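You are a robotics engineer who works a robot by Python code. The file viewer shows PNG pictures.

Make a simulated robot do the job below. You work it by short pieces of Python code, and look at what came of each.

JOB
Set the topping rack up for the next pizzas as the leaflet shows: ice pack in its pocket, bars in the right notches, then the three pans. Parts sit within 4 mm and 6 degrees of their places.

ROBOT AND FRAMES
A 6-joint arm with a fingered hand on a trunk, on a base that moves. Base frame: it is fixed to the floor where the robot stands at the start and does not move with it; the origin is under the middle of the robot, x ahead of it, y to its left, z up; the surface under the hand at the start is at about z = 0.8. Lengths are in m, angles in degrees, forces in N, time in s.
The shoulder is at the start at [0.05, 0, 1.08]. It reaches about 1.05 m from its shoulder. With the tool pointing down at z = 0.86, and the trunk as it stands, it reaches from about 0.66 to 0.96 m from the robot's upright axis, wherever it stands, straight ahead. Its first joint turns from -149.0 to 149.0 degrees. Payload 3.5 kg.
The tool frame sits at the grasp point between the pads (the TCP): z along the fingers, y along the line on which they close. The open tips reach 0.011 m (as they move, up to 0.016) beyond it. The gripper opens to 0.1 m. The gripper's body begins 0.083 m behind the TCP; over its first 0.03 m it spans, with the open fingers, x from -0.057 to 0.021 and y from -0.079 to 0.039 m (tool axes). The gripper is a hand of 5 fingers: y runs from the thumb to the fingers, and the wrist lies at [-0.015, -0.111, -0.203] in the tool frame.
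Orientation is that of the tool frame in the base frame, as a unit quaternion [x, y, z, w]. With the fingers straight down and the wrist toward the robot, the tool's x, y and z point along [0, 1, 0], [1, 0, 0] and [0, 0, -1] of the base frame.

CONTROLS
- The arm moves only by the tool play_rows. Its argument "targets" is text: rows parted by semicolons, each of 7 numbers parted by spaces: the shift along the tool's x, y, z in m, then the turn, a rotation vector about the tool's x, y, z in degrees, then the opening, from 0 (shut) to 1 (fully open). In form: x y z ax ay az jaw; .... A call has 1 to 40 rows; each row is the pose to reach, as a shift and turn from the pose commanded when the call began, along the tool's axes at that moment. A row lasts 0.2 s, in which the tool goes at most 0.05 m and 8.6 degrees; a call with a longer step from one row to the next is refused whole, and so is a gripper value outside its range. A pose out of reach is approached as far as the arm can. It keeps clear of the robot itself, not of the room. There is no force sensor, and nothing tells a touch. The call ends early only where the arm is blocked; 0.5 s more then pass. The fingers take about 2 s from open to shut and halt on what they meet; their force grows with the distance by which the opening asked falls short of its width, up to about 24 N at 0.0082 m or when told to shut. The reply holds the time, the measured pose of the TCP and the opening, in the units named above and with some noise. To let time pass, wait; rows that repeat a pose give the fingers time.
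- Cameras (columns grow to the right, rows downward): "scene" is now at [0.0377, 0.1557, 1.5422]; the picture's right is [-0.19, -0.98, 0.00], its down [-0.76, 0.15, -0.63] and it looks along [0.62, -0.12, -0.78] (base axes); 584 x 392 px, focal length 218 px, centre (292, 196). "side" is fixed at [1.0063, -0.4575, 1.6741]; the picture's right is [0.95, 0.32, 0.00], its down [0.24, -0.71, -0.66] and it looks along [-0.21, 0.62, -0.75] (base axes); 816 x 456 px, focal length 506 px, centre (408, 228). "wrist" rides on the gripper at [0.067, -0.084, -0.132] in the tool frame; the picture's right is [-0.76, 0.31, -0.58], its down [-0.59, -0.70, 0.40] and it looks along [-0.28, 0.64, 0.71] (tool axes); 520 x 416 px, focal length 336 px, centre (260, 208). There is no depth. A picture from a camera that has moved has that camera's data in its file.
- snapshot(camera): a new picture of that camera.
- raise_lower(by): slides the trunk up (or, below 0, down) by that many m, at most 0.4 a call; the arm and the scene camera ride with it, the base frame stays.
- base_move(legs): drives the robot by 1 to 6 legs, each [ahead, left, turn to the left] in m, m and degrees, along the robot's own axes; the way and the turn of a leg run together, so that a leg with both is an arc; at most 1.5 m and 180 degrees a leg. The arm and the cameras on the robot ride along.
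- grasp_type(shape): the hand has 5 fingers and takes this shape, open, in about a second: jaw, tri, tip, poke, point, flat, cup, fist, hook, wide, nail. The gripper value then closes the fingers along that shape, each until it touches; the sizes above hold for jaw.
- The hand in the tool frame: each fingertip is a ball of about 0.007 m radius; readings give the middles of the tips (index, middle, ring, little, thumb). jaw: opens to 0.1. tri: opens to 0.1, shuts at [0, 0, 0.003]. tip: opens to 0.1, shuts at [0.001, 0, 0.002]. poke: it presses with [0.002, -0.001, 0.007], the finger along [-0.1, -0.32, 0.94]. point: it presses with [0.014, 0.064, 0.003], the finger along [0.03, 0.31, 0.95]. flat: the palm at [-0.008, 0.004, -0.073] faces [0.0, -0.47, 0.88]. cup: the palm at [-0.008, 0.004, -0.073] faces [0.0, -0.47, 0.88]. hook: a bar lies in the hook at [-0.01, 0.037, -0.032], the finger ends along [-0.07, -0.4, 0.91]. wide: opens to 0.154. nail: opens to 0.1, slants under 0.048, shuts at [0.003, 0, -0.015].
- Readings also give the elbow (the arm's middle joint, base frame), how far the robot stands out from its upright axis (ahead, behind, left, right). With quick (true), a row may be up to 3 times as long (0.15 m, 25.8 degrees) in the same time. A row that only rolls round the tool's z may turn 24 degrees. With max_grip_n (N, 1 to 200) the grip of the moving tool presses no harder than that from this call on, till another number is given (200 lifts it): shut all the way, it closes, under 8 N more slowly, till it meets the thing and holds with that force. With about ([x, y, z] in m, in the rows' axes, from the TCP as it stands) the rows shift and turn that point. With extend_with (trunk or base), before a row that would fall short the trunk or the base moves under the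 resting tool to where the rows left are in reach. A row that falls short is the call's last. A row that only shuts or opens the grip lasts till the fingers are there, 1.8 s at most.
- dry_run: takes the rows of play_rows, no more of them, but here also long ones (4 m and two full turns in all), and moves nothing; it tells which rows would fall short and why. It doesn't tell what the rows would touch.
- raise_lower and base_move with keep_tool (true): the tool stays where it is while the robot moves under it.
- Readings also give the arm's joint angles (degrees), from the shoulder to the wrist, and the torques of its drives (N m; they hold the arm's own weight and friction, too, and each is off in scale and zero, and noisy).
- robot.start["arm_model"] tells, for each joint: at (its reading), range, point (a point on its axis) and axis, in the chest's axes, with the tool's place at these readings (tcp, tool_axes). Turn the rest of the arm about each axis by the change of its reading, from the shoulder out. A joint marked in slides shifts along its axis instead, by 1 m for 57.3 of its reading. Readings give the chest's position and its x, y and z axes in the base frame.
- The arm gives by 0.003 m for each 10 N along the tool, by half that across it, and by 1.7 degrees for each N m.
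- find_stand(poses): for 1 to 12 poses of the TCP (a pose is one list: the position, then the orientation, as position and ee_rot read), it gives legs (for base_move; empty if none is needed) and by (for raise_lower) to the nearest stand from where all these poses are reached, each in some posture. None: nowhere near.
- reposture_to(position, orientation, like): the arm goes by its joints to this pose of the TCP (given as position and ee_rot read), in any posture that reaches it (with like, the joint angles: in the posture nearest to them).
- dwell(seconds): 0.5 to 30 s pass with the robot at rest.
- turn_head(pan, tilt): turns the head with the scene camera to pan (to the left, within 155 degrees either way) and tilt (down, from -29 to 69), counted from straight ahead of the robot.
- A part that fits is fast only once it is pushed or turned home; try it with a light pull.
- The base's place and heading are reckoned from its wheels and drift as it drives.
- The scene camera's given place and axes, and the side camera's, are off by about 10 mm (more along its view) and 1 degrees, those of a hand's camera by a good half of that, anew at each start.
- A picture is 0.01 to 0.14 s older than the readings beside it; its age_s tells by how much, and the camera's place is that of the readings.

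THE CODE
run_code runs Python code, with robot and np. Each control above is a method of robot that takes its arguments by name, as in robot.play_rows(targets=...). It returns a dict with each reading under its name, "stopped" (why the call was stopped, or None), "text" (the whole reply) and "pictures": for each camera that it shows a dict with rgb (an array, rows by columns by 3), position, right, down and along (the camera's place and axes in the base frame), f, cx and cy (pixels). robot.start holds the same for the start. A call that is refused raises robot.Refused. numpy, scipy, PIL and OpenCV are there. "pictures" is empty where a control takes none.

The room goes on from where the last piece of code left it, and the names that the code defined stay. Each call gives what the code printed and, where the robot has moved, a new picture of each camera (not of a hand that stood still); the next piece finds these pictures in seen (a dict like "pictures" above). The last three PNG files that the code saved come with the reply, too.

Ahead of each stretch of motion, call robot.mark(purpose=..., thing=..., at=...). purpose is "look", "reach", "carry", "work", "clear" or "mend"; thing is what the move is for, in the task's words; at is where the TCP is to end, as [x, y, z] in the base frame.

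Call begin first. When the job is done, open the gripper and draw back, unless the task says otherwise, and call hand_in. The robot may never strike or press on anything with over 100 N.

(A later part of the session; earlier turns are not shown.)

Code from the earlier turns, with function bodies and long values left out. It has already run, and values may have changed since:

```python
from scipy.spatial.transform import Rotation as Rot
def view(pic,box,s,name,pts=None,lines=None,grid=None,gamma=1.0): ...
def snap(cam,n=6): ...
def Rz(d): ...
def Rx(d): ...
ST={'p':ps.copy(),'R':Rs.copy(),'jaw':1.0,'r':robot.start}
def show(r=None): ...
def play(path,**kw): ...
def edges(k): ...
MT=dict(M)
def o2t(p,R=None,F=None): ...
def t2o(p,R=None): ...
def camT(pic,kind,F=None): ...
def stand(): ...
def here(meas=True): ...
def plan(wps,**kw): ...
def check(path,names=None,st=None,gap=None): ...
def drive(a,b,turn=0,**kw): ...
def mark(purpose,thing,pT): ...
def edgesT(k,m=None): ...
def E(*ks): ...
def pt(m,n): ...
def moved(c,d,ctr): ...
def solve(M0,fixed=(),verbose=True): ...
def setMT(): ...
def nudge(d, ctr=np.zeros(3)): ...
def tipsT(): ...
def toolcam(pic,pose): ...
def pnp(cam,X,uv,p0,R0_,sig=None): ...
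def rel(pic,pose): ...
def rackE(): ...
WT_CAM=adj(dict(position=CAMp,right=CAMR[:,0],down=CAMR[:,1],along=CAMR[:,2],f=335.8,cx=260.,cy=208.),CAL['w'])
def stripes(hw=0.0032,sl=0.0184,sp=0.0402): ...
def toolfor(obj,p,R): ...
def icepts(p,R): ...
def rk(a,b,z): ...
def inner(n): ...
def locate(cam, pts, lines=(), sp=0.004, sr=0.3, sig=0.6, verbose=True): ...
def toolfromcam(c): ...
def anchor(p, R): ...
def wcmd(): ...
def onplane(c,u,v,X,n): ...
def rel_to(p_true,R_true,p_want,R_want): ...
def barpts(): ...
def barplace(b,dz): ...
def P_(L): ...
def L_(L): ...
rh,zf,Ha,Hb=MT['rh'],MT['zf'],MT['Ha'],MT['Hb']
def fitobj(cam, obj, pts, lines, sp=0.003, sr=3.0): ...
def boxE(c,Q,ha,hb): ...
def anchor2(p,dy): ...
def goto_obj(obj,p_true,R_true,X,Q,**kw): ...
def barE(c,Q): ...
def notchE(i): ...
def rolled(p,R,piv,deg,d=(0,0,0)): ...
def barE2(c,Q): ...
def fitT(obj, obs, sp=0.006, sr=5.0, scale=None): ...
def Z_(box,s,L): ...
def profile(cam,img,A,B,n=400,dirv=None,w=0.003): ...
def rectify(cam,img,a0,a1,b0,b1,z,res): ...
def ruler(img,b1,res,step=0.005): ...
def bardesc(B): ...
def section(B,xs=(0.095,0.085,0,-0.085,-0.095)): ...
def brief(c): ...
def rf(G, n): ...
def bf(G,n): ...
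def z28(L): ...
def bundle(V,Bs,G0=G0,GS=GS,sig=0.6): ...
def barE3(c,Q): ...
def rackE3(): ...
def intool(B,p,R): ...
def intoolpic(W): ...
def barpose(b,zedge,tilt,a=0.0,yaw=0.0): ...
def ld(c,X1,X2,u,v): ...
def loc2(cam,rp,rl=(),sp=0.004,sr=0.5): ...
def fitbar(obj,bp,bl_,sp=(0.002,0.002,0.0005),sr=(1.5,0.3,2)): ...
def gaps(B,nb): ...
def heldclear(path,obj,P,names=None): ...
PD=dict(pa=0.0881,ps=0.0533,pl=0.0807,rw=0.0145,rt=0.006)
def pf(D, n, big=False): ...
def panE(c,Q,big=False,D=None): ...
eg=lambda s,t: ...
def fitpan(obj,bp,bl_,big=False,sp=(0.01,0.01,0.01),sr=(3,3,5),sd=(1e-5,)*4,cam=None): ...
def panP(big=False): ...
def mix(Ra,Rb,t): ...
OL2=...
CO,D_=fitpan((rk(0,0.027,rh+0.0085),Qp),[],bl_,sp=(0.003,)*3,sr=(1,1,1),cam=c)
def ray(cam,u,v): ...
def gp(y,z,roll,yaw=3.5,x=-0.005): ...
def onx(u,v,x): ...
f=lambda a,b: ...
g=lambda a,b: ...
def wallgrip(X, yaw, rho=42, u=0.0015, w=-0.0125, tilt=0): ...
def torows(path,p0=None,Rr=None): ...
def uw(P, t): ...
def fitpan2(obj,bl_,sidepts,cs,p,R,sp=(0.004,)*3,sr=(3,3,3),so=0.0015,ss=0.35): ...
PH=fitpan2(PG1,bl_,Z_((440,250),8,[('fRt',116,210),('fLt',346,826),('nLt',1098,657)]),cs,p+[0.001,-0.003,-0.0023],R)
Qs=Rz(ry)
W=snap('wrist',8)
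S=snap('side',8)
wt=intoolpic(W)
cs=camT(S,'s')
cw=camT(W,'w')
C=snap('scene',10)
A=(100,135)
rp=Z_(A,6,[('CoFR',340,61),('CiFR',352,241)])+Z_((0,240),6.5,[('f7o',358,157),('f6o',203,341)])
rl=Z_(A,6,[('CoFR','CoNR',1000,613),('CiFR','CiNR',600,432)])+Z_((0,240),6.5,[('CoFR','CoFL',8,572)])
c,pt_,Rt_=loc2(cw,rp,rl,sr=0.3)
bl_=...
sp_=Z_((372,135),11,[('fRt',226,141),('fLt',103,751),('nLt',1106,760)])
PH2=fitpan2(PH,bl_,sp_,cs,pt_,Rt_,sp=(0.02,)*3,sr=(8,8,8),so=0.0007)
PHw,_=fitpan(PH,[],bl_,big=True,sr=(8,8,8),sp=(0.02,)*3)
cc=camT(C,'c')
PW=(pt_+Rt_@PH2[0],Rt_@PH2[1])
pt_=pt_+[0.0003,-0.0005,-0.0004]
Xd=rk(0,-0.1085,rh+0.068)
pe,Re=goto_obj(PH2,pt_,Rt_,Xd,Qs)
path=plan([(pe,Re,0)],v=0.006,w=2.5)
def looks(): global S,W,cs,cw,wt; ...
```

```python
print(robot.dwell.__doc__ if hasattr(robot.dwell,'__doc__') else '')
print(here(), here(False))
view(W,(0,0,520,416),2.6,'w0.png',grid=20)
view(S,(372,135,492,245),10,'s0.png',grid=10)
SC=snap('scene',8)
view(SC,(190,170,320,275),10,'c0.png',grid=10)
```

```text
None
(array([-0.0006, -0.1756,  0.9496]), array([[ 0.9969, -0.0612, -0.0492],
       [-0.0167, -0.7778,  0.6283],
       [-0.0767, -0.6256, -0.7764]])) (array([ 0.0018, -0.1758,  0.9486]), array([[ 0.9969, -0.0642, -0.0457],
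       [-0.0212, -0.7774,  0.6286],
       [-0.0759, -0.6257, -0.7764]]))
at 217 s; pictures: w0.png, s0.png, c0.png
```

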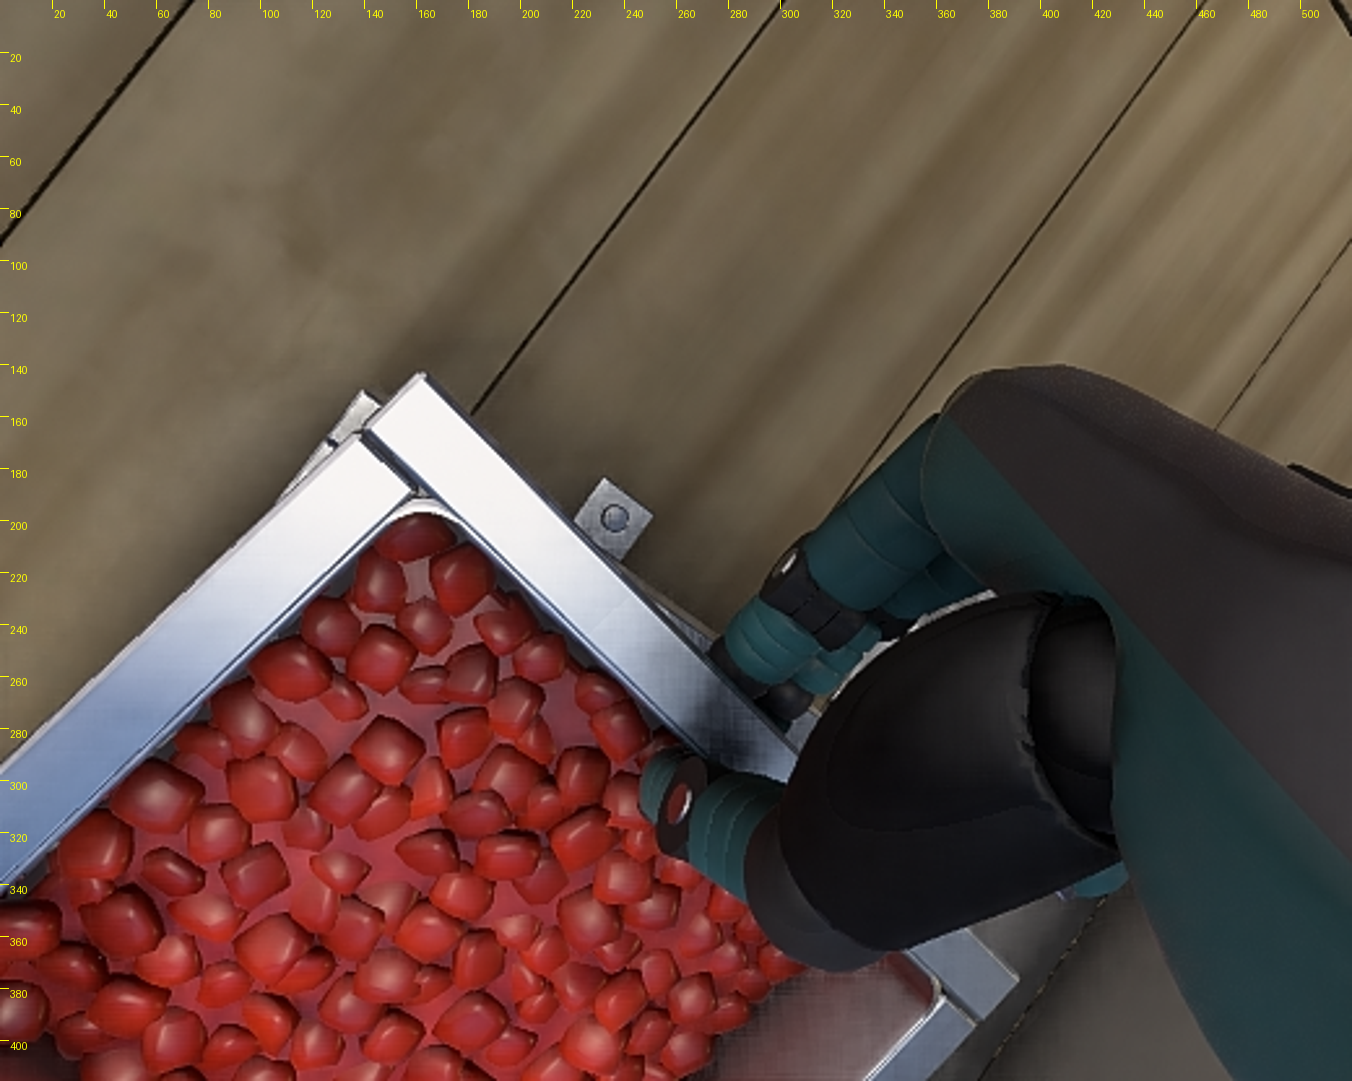

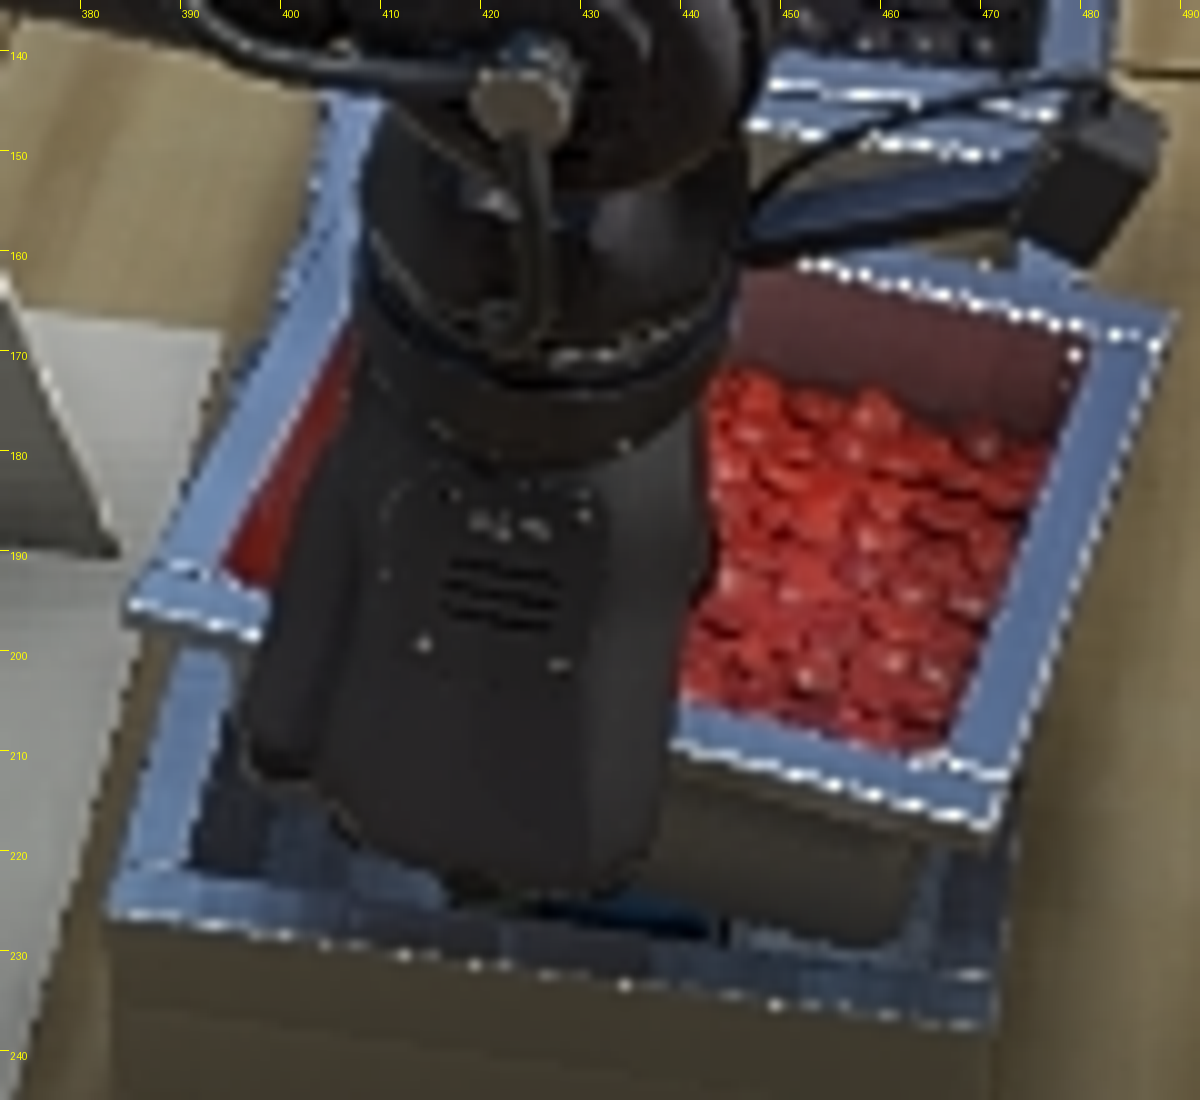

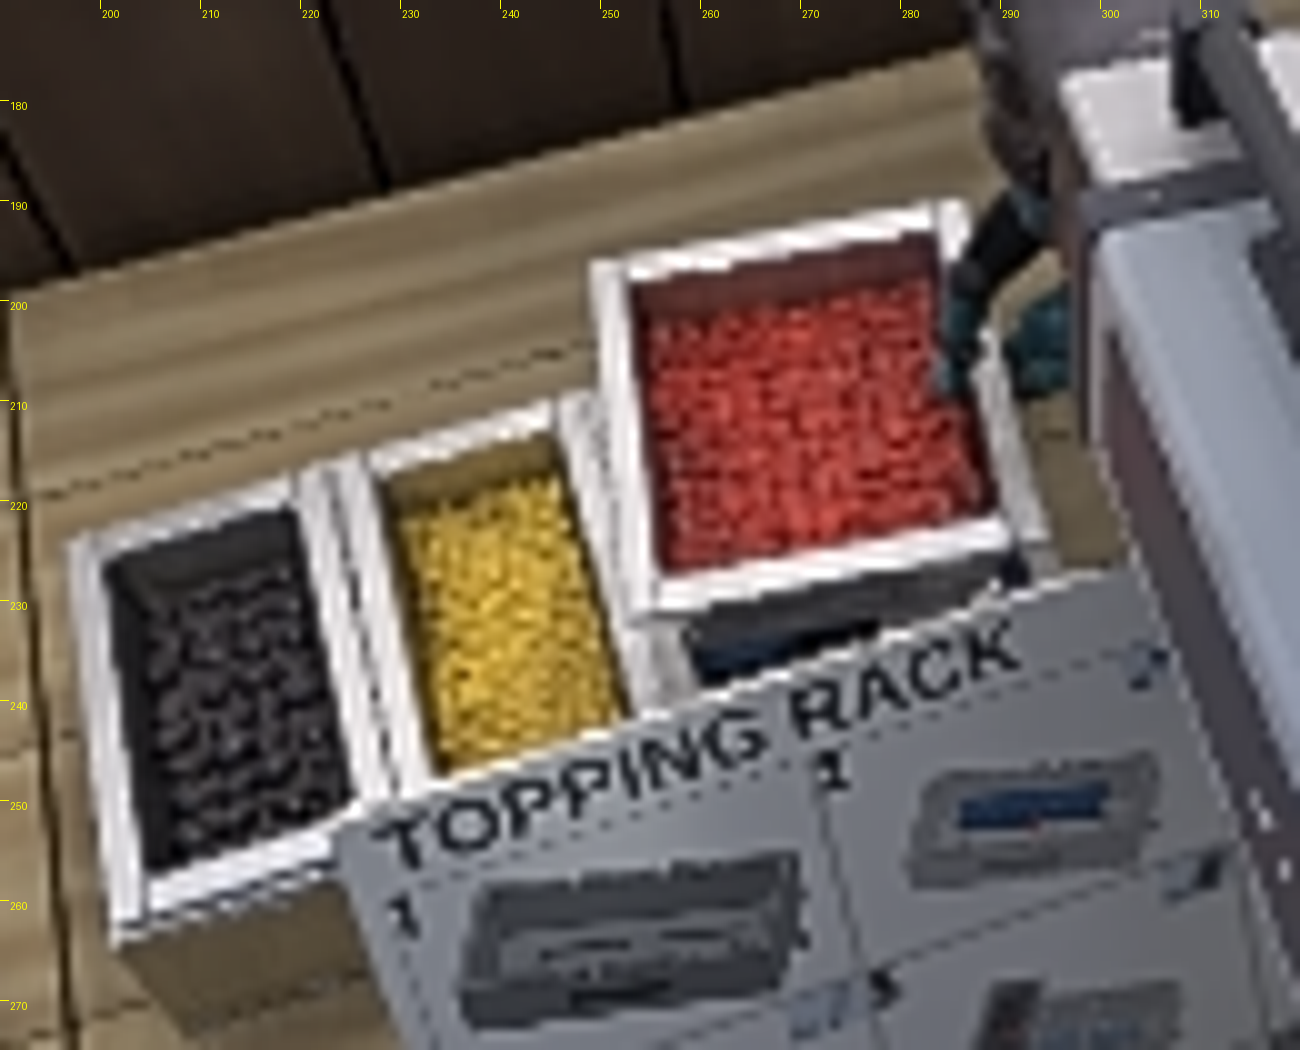

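```python
view(W,(100,135,320,315),6,'w1.png')
view(W,(320,330,420,416),10,'w2.png')
view(W,(0,240,110,416),6.5,'w3.png')
print(PH[0],PH2[0])
print(ST['r']['text'])
```

```text
[ 0.002  -0.0615  0.0342] [-0.003  -0.0628  0.0327]
time: 216.6
position: [0.8189, 0.2094, 0.9496]
ee_rot: [0.941, 0.055, -0.06, -0.329]
finger_gap: 0.0056
shape: tri
fingertips: [[0.0029, 0.0064, 0.0026], [-0.0087, 0.0059, 0.0028], [-0.0231, -0.019, -0.055], [-0.0319, -0.0177, -0.0619], [-0.0004, -0.0105, 0.0021]]
joint angles: [-3.1, 85.7, 0.0, 2.2, 1.7, -90.3, 85.4]
joint torques: [0.92, 16.13, 0.35, -1.87, 0.53, 0.02, 0.04]
elbow: [0.7307, 0.1613, 1.185]
joints allow a turn about the tool's z of: [40.0, -10.0]
trunk travel left (down, up): [-0.712, -0.002]
robot x, y, heading: [0.2601, 0.1319, 0.6]
stands out: [0.659, 0.312, 0.31, 0.31]
chest position: [0.2628, 0.1363, 1.2177]
chest axes: [[1.0, 0.0095, 0.0005], [-0.0095, 1.0, -0.0008], [-0.0005, 0.0008, 1.0]]
head pan, tilt: [-11.0, 51.2]
at 217 s; pictures: w1.png, w2.png, w3.png
```

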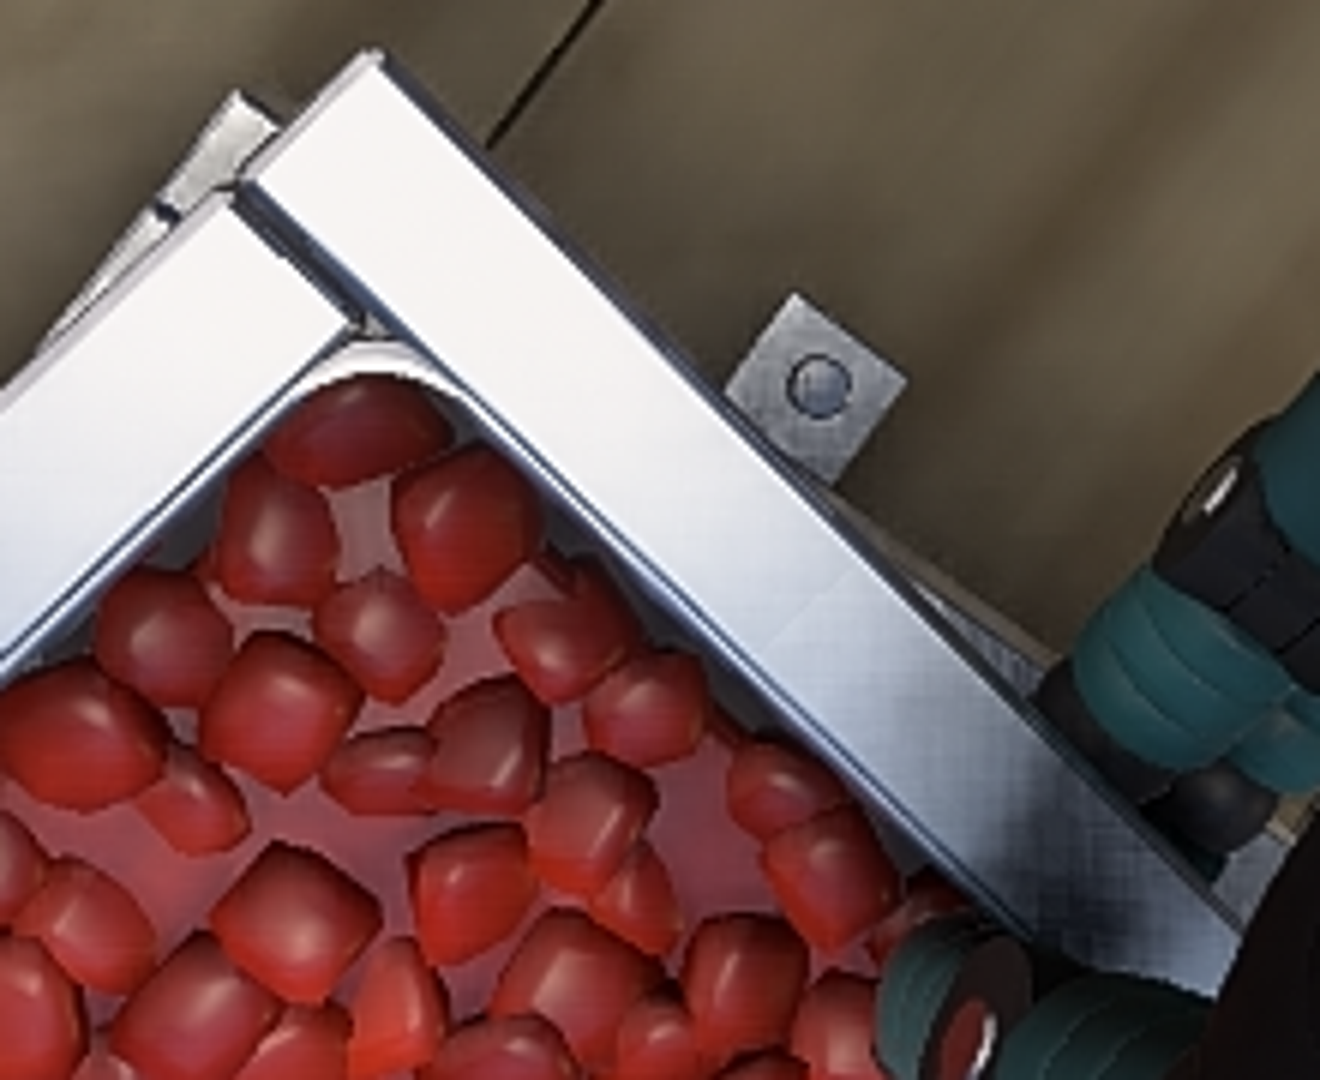

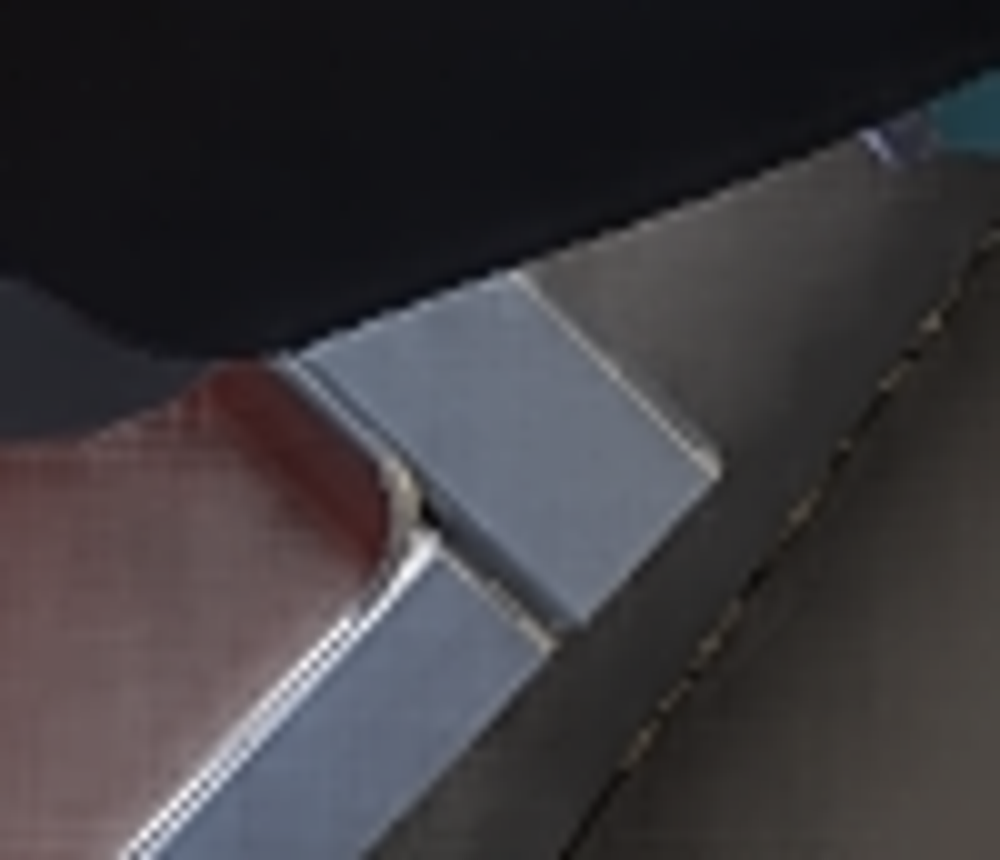

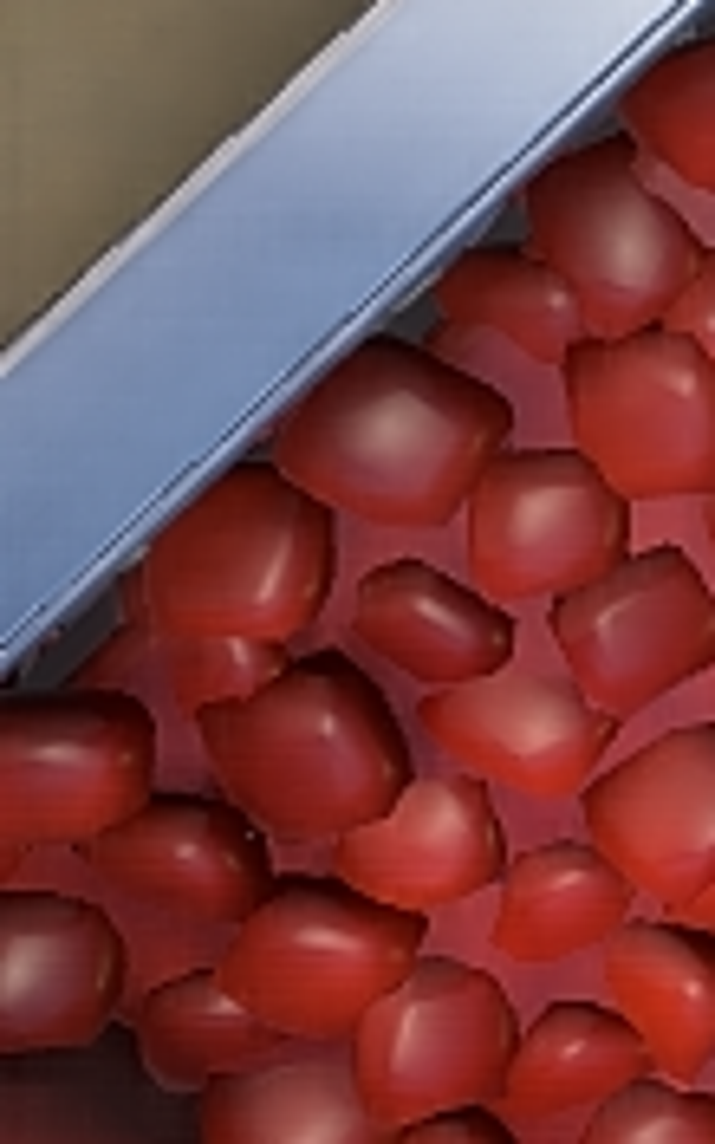

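```python
b1=(100,135);b2=(320,330);b3=(0,240)
c,pt_,Rt_=loc2(cw,Z_(b1,6,[('CoFR',238,88)]),Z_(b1,6,[('CoFR','CoFL',45,345),('CoFR','CoFL',140,222)]),sr=0.3)
bl_=Z_(b1,6,[(*eg('n','t'),350,60),(*eg('n','t'),200,205),(*eg('n','t'),0,390),(*eg('L','t'),400,66),(*eg('L','t'),700,385),(*eg('L','t'),1000,683),(*eg('L','t'),1235,912),(*eg('n','i'),200,485),(*eg('n','i'),0,672),(*eg('L','i'),520,462),(*eg('L','i'),800,730),(*eg('L','i'),1000,925)])
bl_+=Z_(b2,10,[(*eg('L','t'),540,280),(*eg('L','t'),710,450),(*eg('f','t'),700,500),(*eg('f','t'),540,670),(*eg('f','t'),370,850),(*eg('f','i'),330,625),(*eg('f','i'),130,840)])
bl_+=Z_(b3,6.5,[(*eg('n','t'),380,0),(*eg('n','t'),0,352),(*eg('n','i'),680,15),(*eg('n','i'),0,655)])
sp_=Z_((372,135),10,[('fLt',122,612),('nLt',992,830),('nRt',1180,313)])
PH3=fitpan2(PH2,bl_,sp_,cs,pt_,Rt_,sp=(0.02,)*3,sr=(8,8,8),so=0.0007)
for P in (PH,PH2,PH3): print(pt_+Rt_@P[0],np.round(np.degrees(Rot.from_matrix(Rt_@P[1]).as_euler('ZYX')),1))
for t in ST['r']['fingertips']: print(uw(PH3,t))
E=panE(pt_+Rt_@PH3[0],Rt_@PH3[1],True)
view(cs,(372,135,492,245),10,'s0.png',lines=E)
view(camT(SC,'c'),(190,170,320,275),10,'c0.png',lines=E+list(rackE3))
view(c,(0,110,420,416),3.2,'w0.png',lines=E+list(rackE3))
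```

```text
shift mm [ 0.  -1.2 -0. ] turn [-0.03 -0.   -0.01] rms 0.14 sd [1.1 1.1 4. ]
[ 0.1  0.1  0.1 -0.2]
tool [ 0.0001 -0.1769  0.9514] cmd [ 0.0018 -0.1758  0.9486] [-0.1  -0.05  0.29]
moved [12.   1.4  0.5] [-0.35  4.21  8.72] off [-0.1 -0.3 -0.2] sd [0.1 0.3 0.4] [0.43 0.29 0.21] [-0.2  0.9  0.3 -1.   2.3  0.6 -1.8 -0.2 -1.  -0.1 -0.4  0.3  0.5  0.1  0.3 -0.  -0.4  0.4  0.6  1.9  1.1 -1.4 -2.8  1.2 -5.7 -1.2  1.   0.4  0.5]
world [ 0.011  -0.1088  0.963 ] [-9.5237  1.9505 -1.4621]
[ 0.0042 -0.1076  0.963 ] [-3.2  5.8 -2.5]
[-0.0007 -0.1075  0.9654] [-0.1 -0.1 -0.3]
[ 0.0112 -0.1085  0.9633] [-9.5  2.  -1.5]
[  3.9   4.8 -19.8]
[ -7.6   6.  -19.2]
[-16.9  25.6  41.6]
[-24.6  32.3  46.4]
[-0.8 -7.3 -8.5]
Traceback (most recent call last):
  File "code194", line 12, in <module>
    view(camT(SC,'c'),(190,170,320,275),10,'c0.png',lines=E+list(rackE3))
                                                            ~~~~^^^^^^^^
TypeError: 'function' object is not iterable
at 217 s; pictures: s0.png
```

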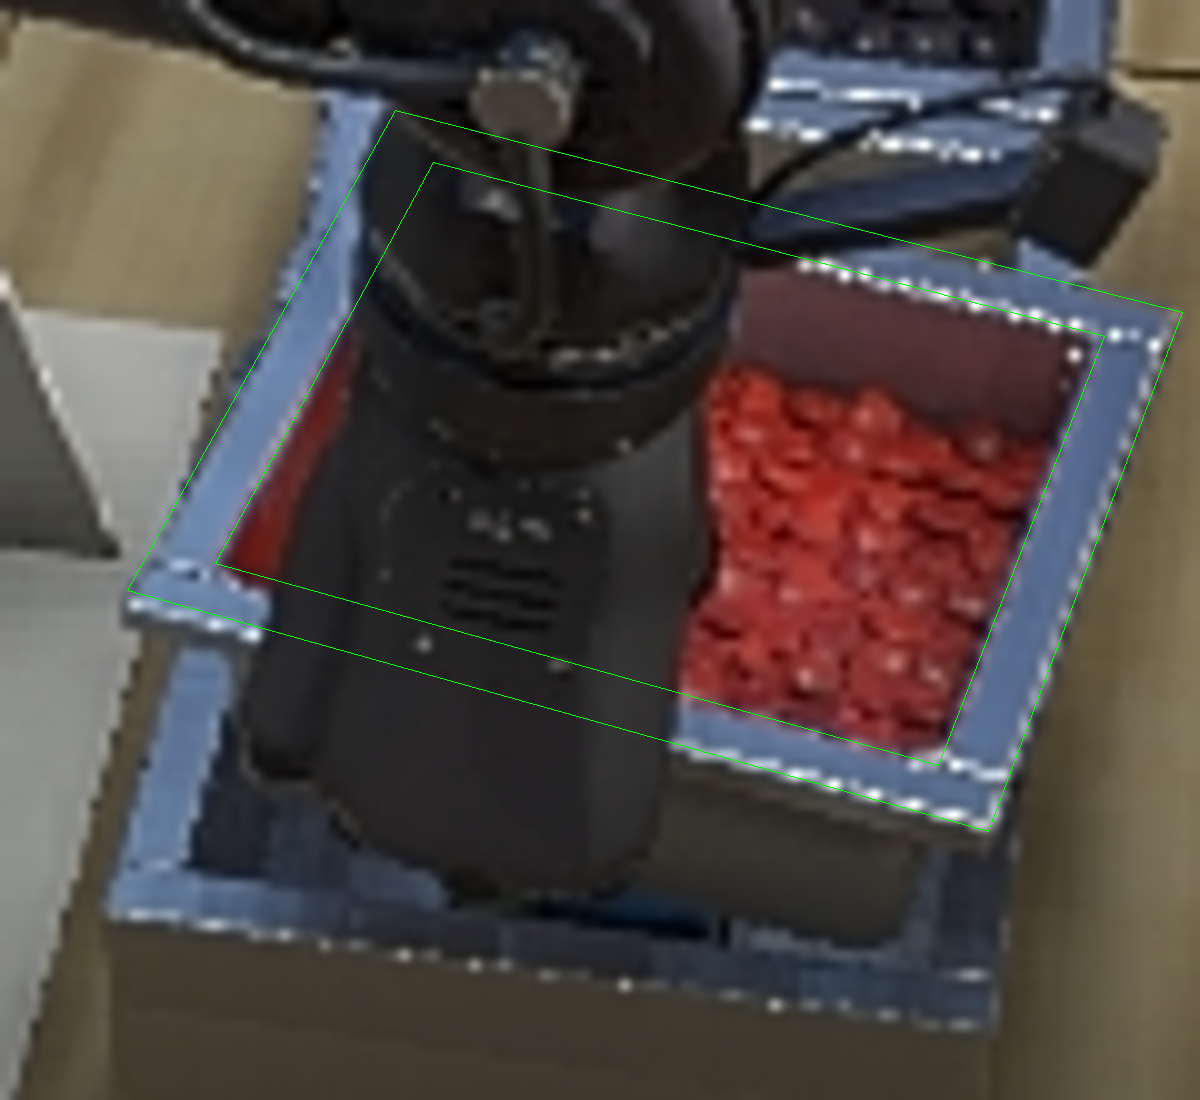

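```python
sp_=Z_((372,135),10,[('fLt',125,605),('nLt',991,824),('nRt',1180,313)])
PH3=fitpan2(PH2,bl_,sp_,cs,pt_,Rt_,sp=(0.02,)*3,sr=(8,8,8),so=0.0012,ss=0.25)
E=panE(pt_+Rt_@PH3[0],Rt_@PH3[1],True)
cc=camT(SC,'c')
view(cc,(190,170,320,275),10,'c0.png',lines=E+panE(*OL2)[:1]+panE(*CO)[:1])
view(c,(0,110,420,416),3.2,'w0.png',lines=E)
```

```text
moved [12.   1.2  0.1] [-0.84  4.67  8.38] off [-0.2 -0.5 -0.5] sd [0.1 0.3 0.4] [0.37 0.31 0.23] [ 0.   1.1  0.6 -0.7  2.5  0.8 -1.6 -0.8 -1.4 -0.6 -0.7  0.1  0.7  0.3  0.   0.1 -0.   0.2  0.8  2.2  1.3 -1.9 -3.1  0.3 -4.7 -0.9  1.6  0.6  0.3]
world [ 0.011  -0.109   0.9632] [-9.5056  1.3469 -1.9127]
at 217 s; pictures: c0.png, w0.png
```

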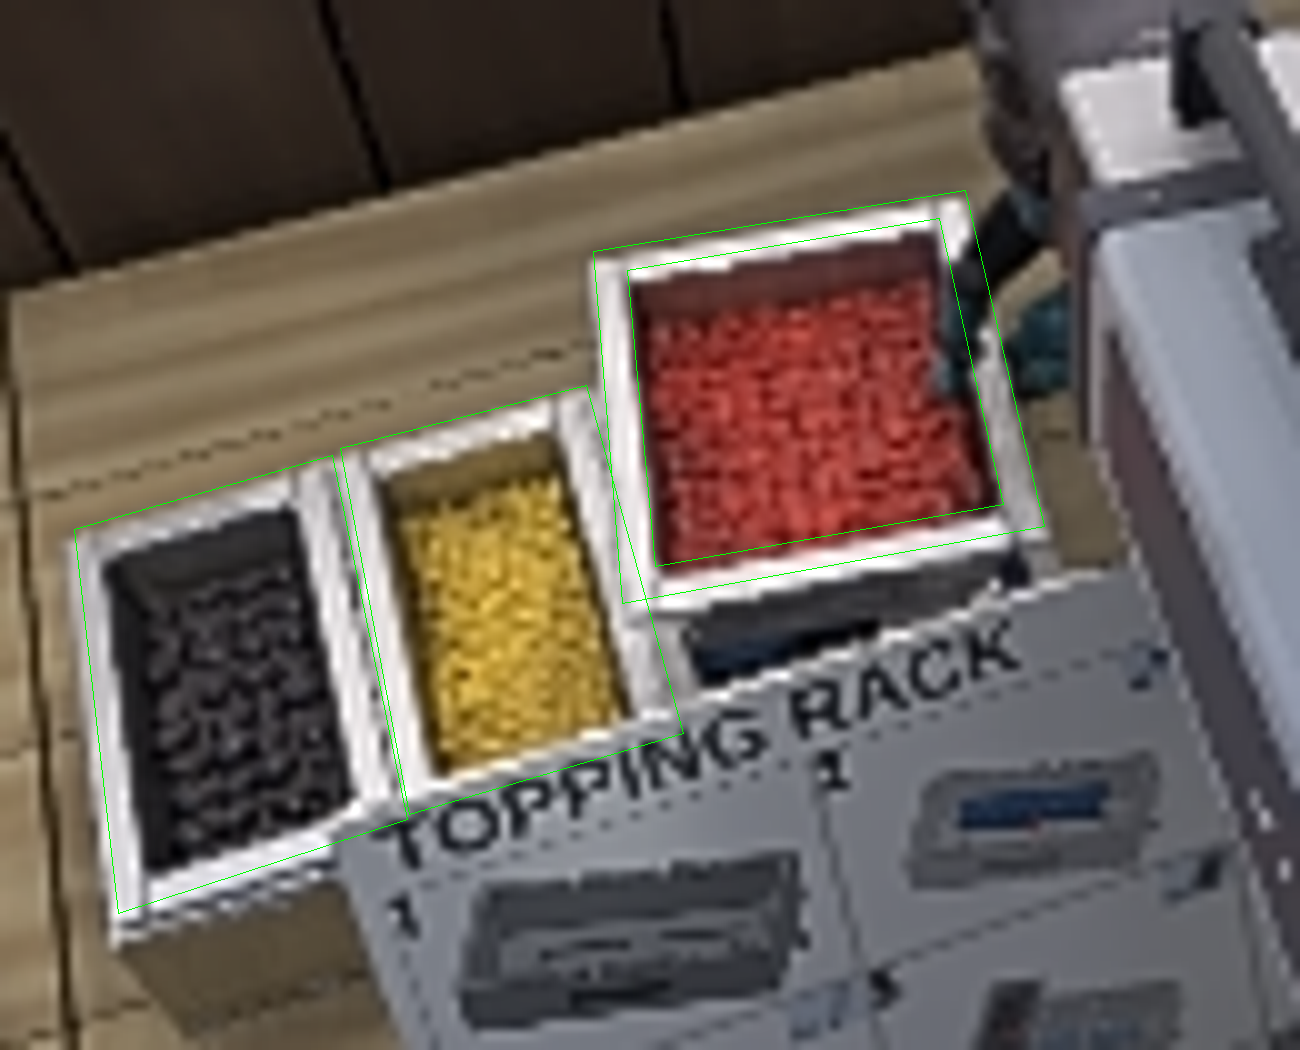

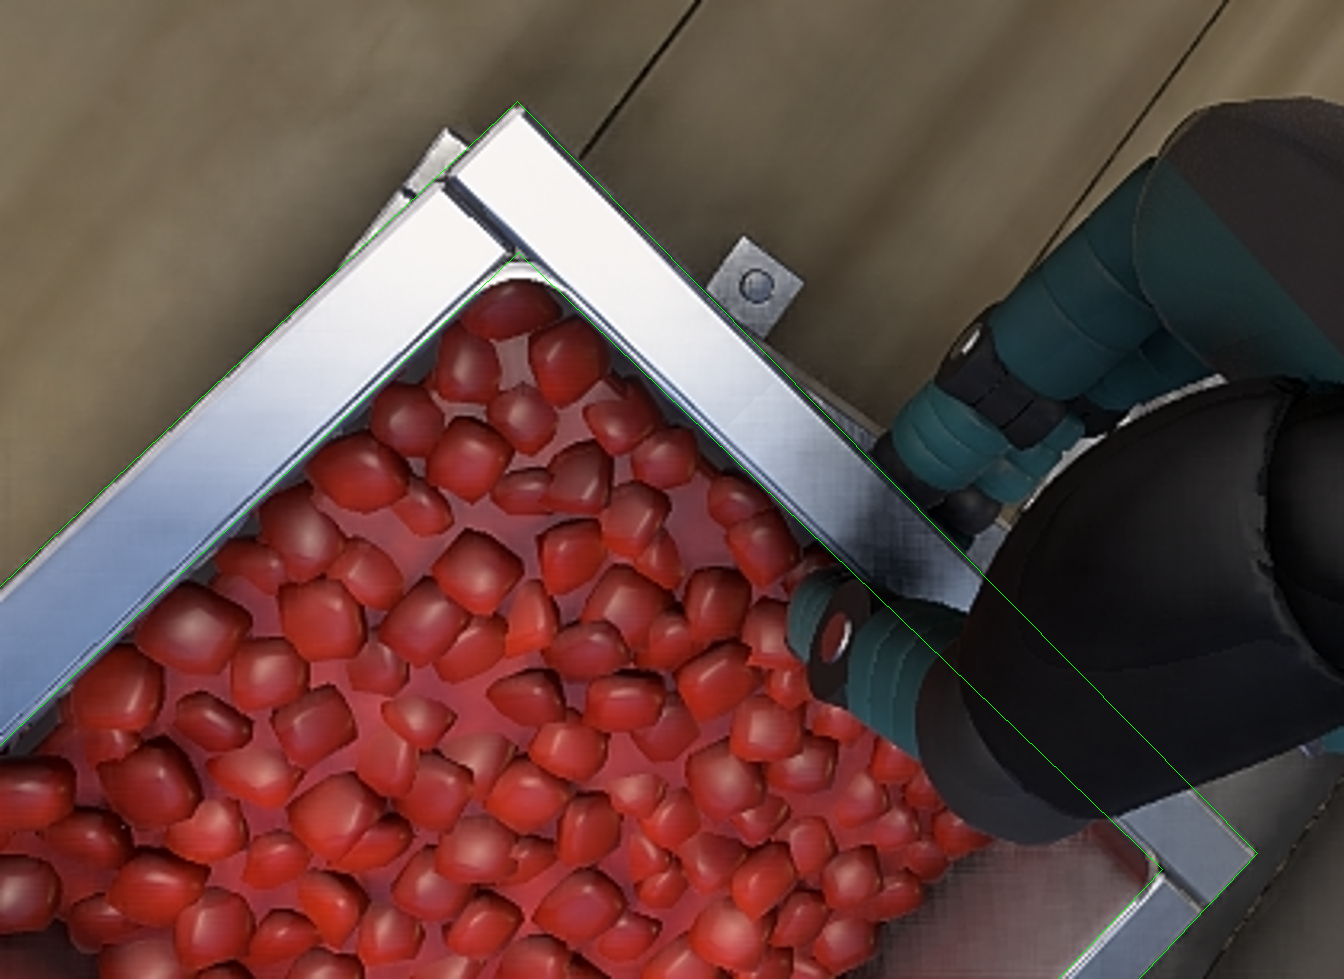

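```python
Qs=Rz(MT['ryaw']) if 'Qs' not in globals() else Qs
print(Qs, MT['ryaw'])
zT=0.8933
X1=np.array([0.0012,-0.109,0.9615]);Q1=Qs@Rz(-1.2)@Rx(-2.0)
p1,R1=goto_obj(PH3,pt_,Rt_,X1,Q1)
X2=np.array([0.0005,-0.109,0.912]);Q2=Qs@Rz(-0.5)@Rx(-6.5)
p2,R2=goto_obj(PH3,pt_,Rt_,X2,Q2)
print(p1,p2)
path=plan([(p1,R1,0),(p2,R2,0)],v=0.02,w=5)
check(path,gap=0.01)
print(robot.dry_run(targets=torows(path))['text'])
```

```text
[[ 1.      0.0015  0.    ]
 [-0.0015  1.     -0.    ]
 [-0.      0.      1.    ]] -0.08355596464178916
[ 0.002  -0.1771  0.9466] [ 0.0021 -0.1779  0.9025]
rows 6 L 0.522 0.527 j6 84 90 j7 79 84 {'rack': (-3, 'fing', 5), 'leaf': (43, 'boom', 5)}
every row is in reach
fingertips at the last pose, as now bent (base frame): [[0.824, 0.205, 0.899], [0.813, 0.203, 0.9], [0.807, 0.188, 0.962], [0.8, 0.18, 0.967], [0.818, 0.217, 0.909]]
at 217 s; pictures: scene, wrist, side
```

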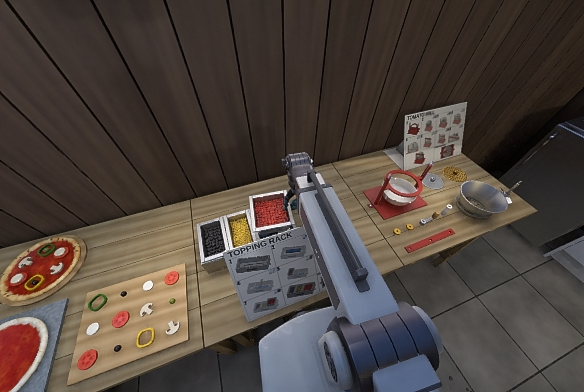

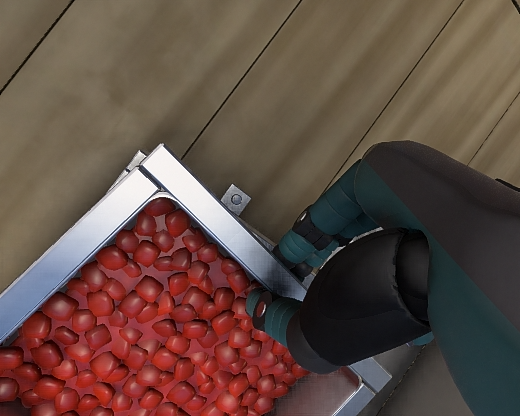

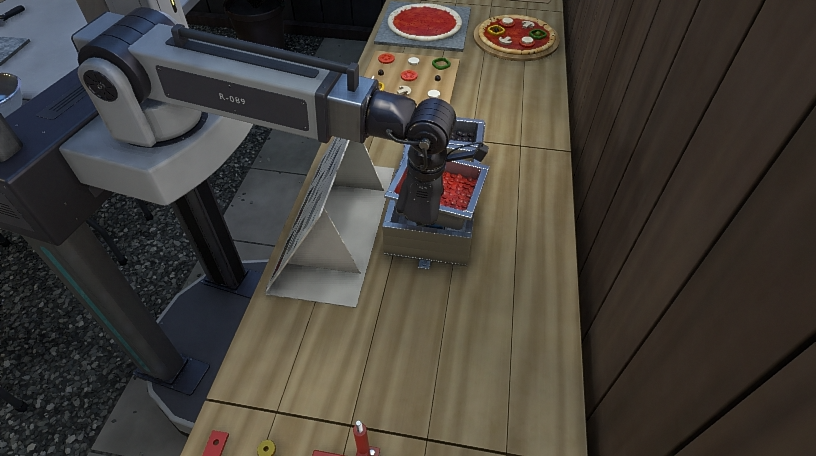

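```python
mark('carry','red pan',p1)
path=plan([(p1,R1,0)],v=0.02,w=5)
r=play(path)
print(r['fingertips'],r['joint torques'])
looks();SC=snap('scene',8)
pe,Re=here(False);pe=pe+(pt_-np.array([0.0018,-0.1758,0.9486]))
E=panE(pe+Re@PH3[0],Re@PH3[1],True)
view(cs,(372,135,492,245),10,'s0.png',lines=E)
view(camT(SC,'c'),(190,170,320,275),10,'c0.png',lines=E)
view(WT_CAM|{'rgb':W['rgb']} if isinstance(WT_CAM,dict) else W,(0,110,420,416),3.2,'w0.png',lines=panE(*PH3,True))
```

```text
err mm [-1.   1.2  1.6] deg [ 0.31 -0.19 -0.12]
[[0.009, 0.0041, 0.0018], [-0.0059, 0.0062, 0.0031], [-0.0231, -0.019, -0.055], [-0.0319, -0.0177, -0.0619], [-0.0004, -0.0105, 0.0021]] [0.64, 15.52, 0.6, -2.55, 0.52, 0.02, 0.05]
at 218 s; pictures: scene, wrist, side, s0.png, c0.png, w0.png
```

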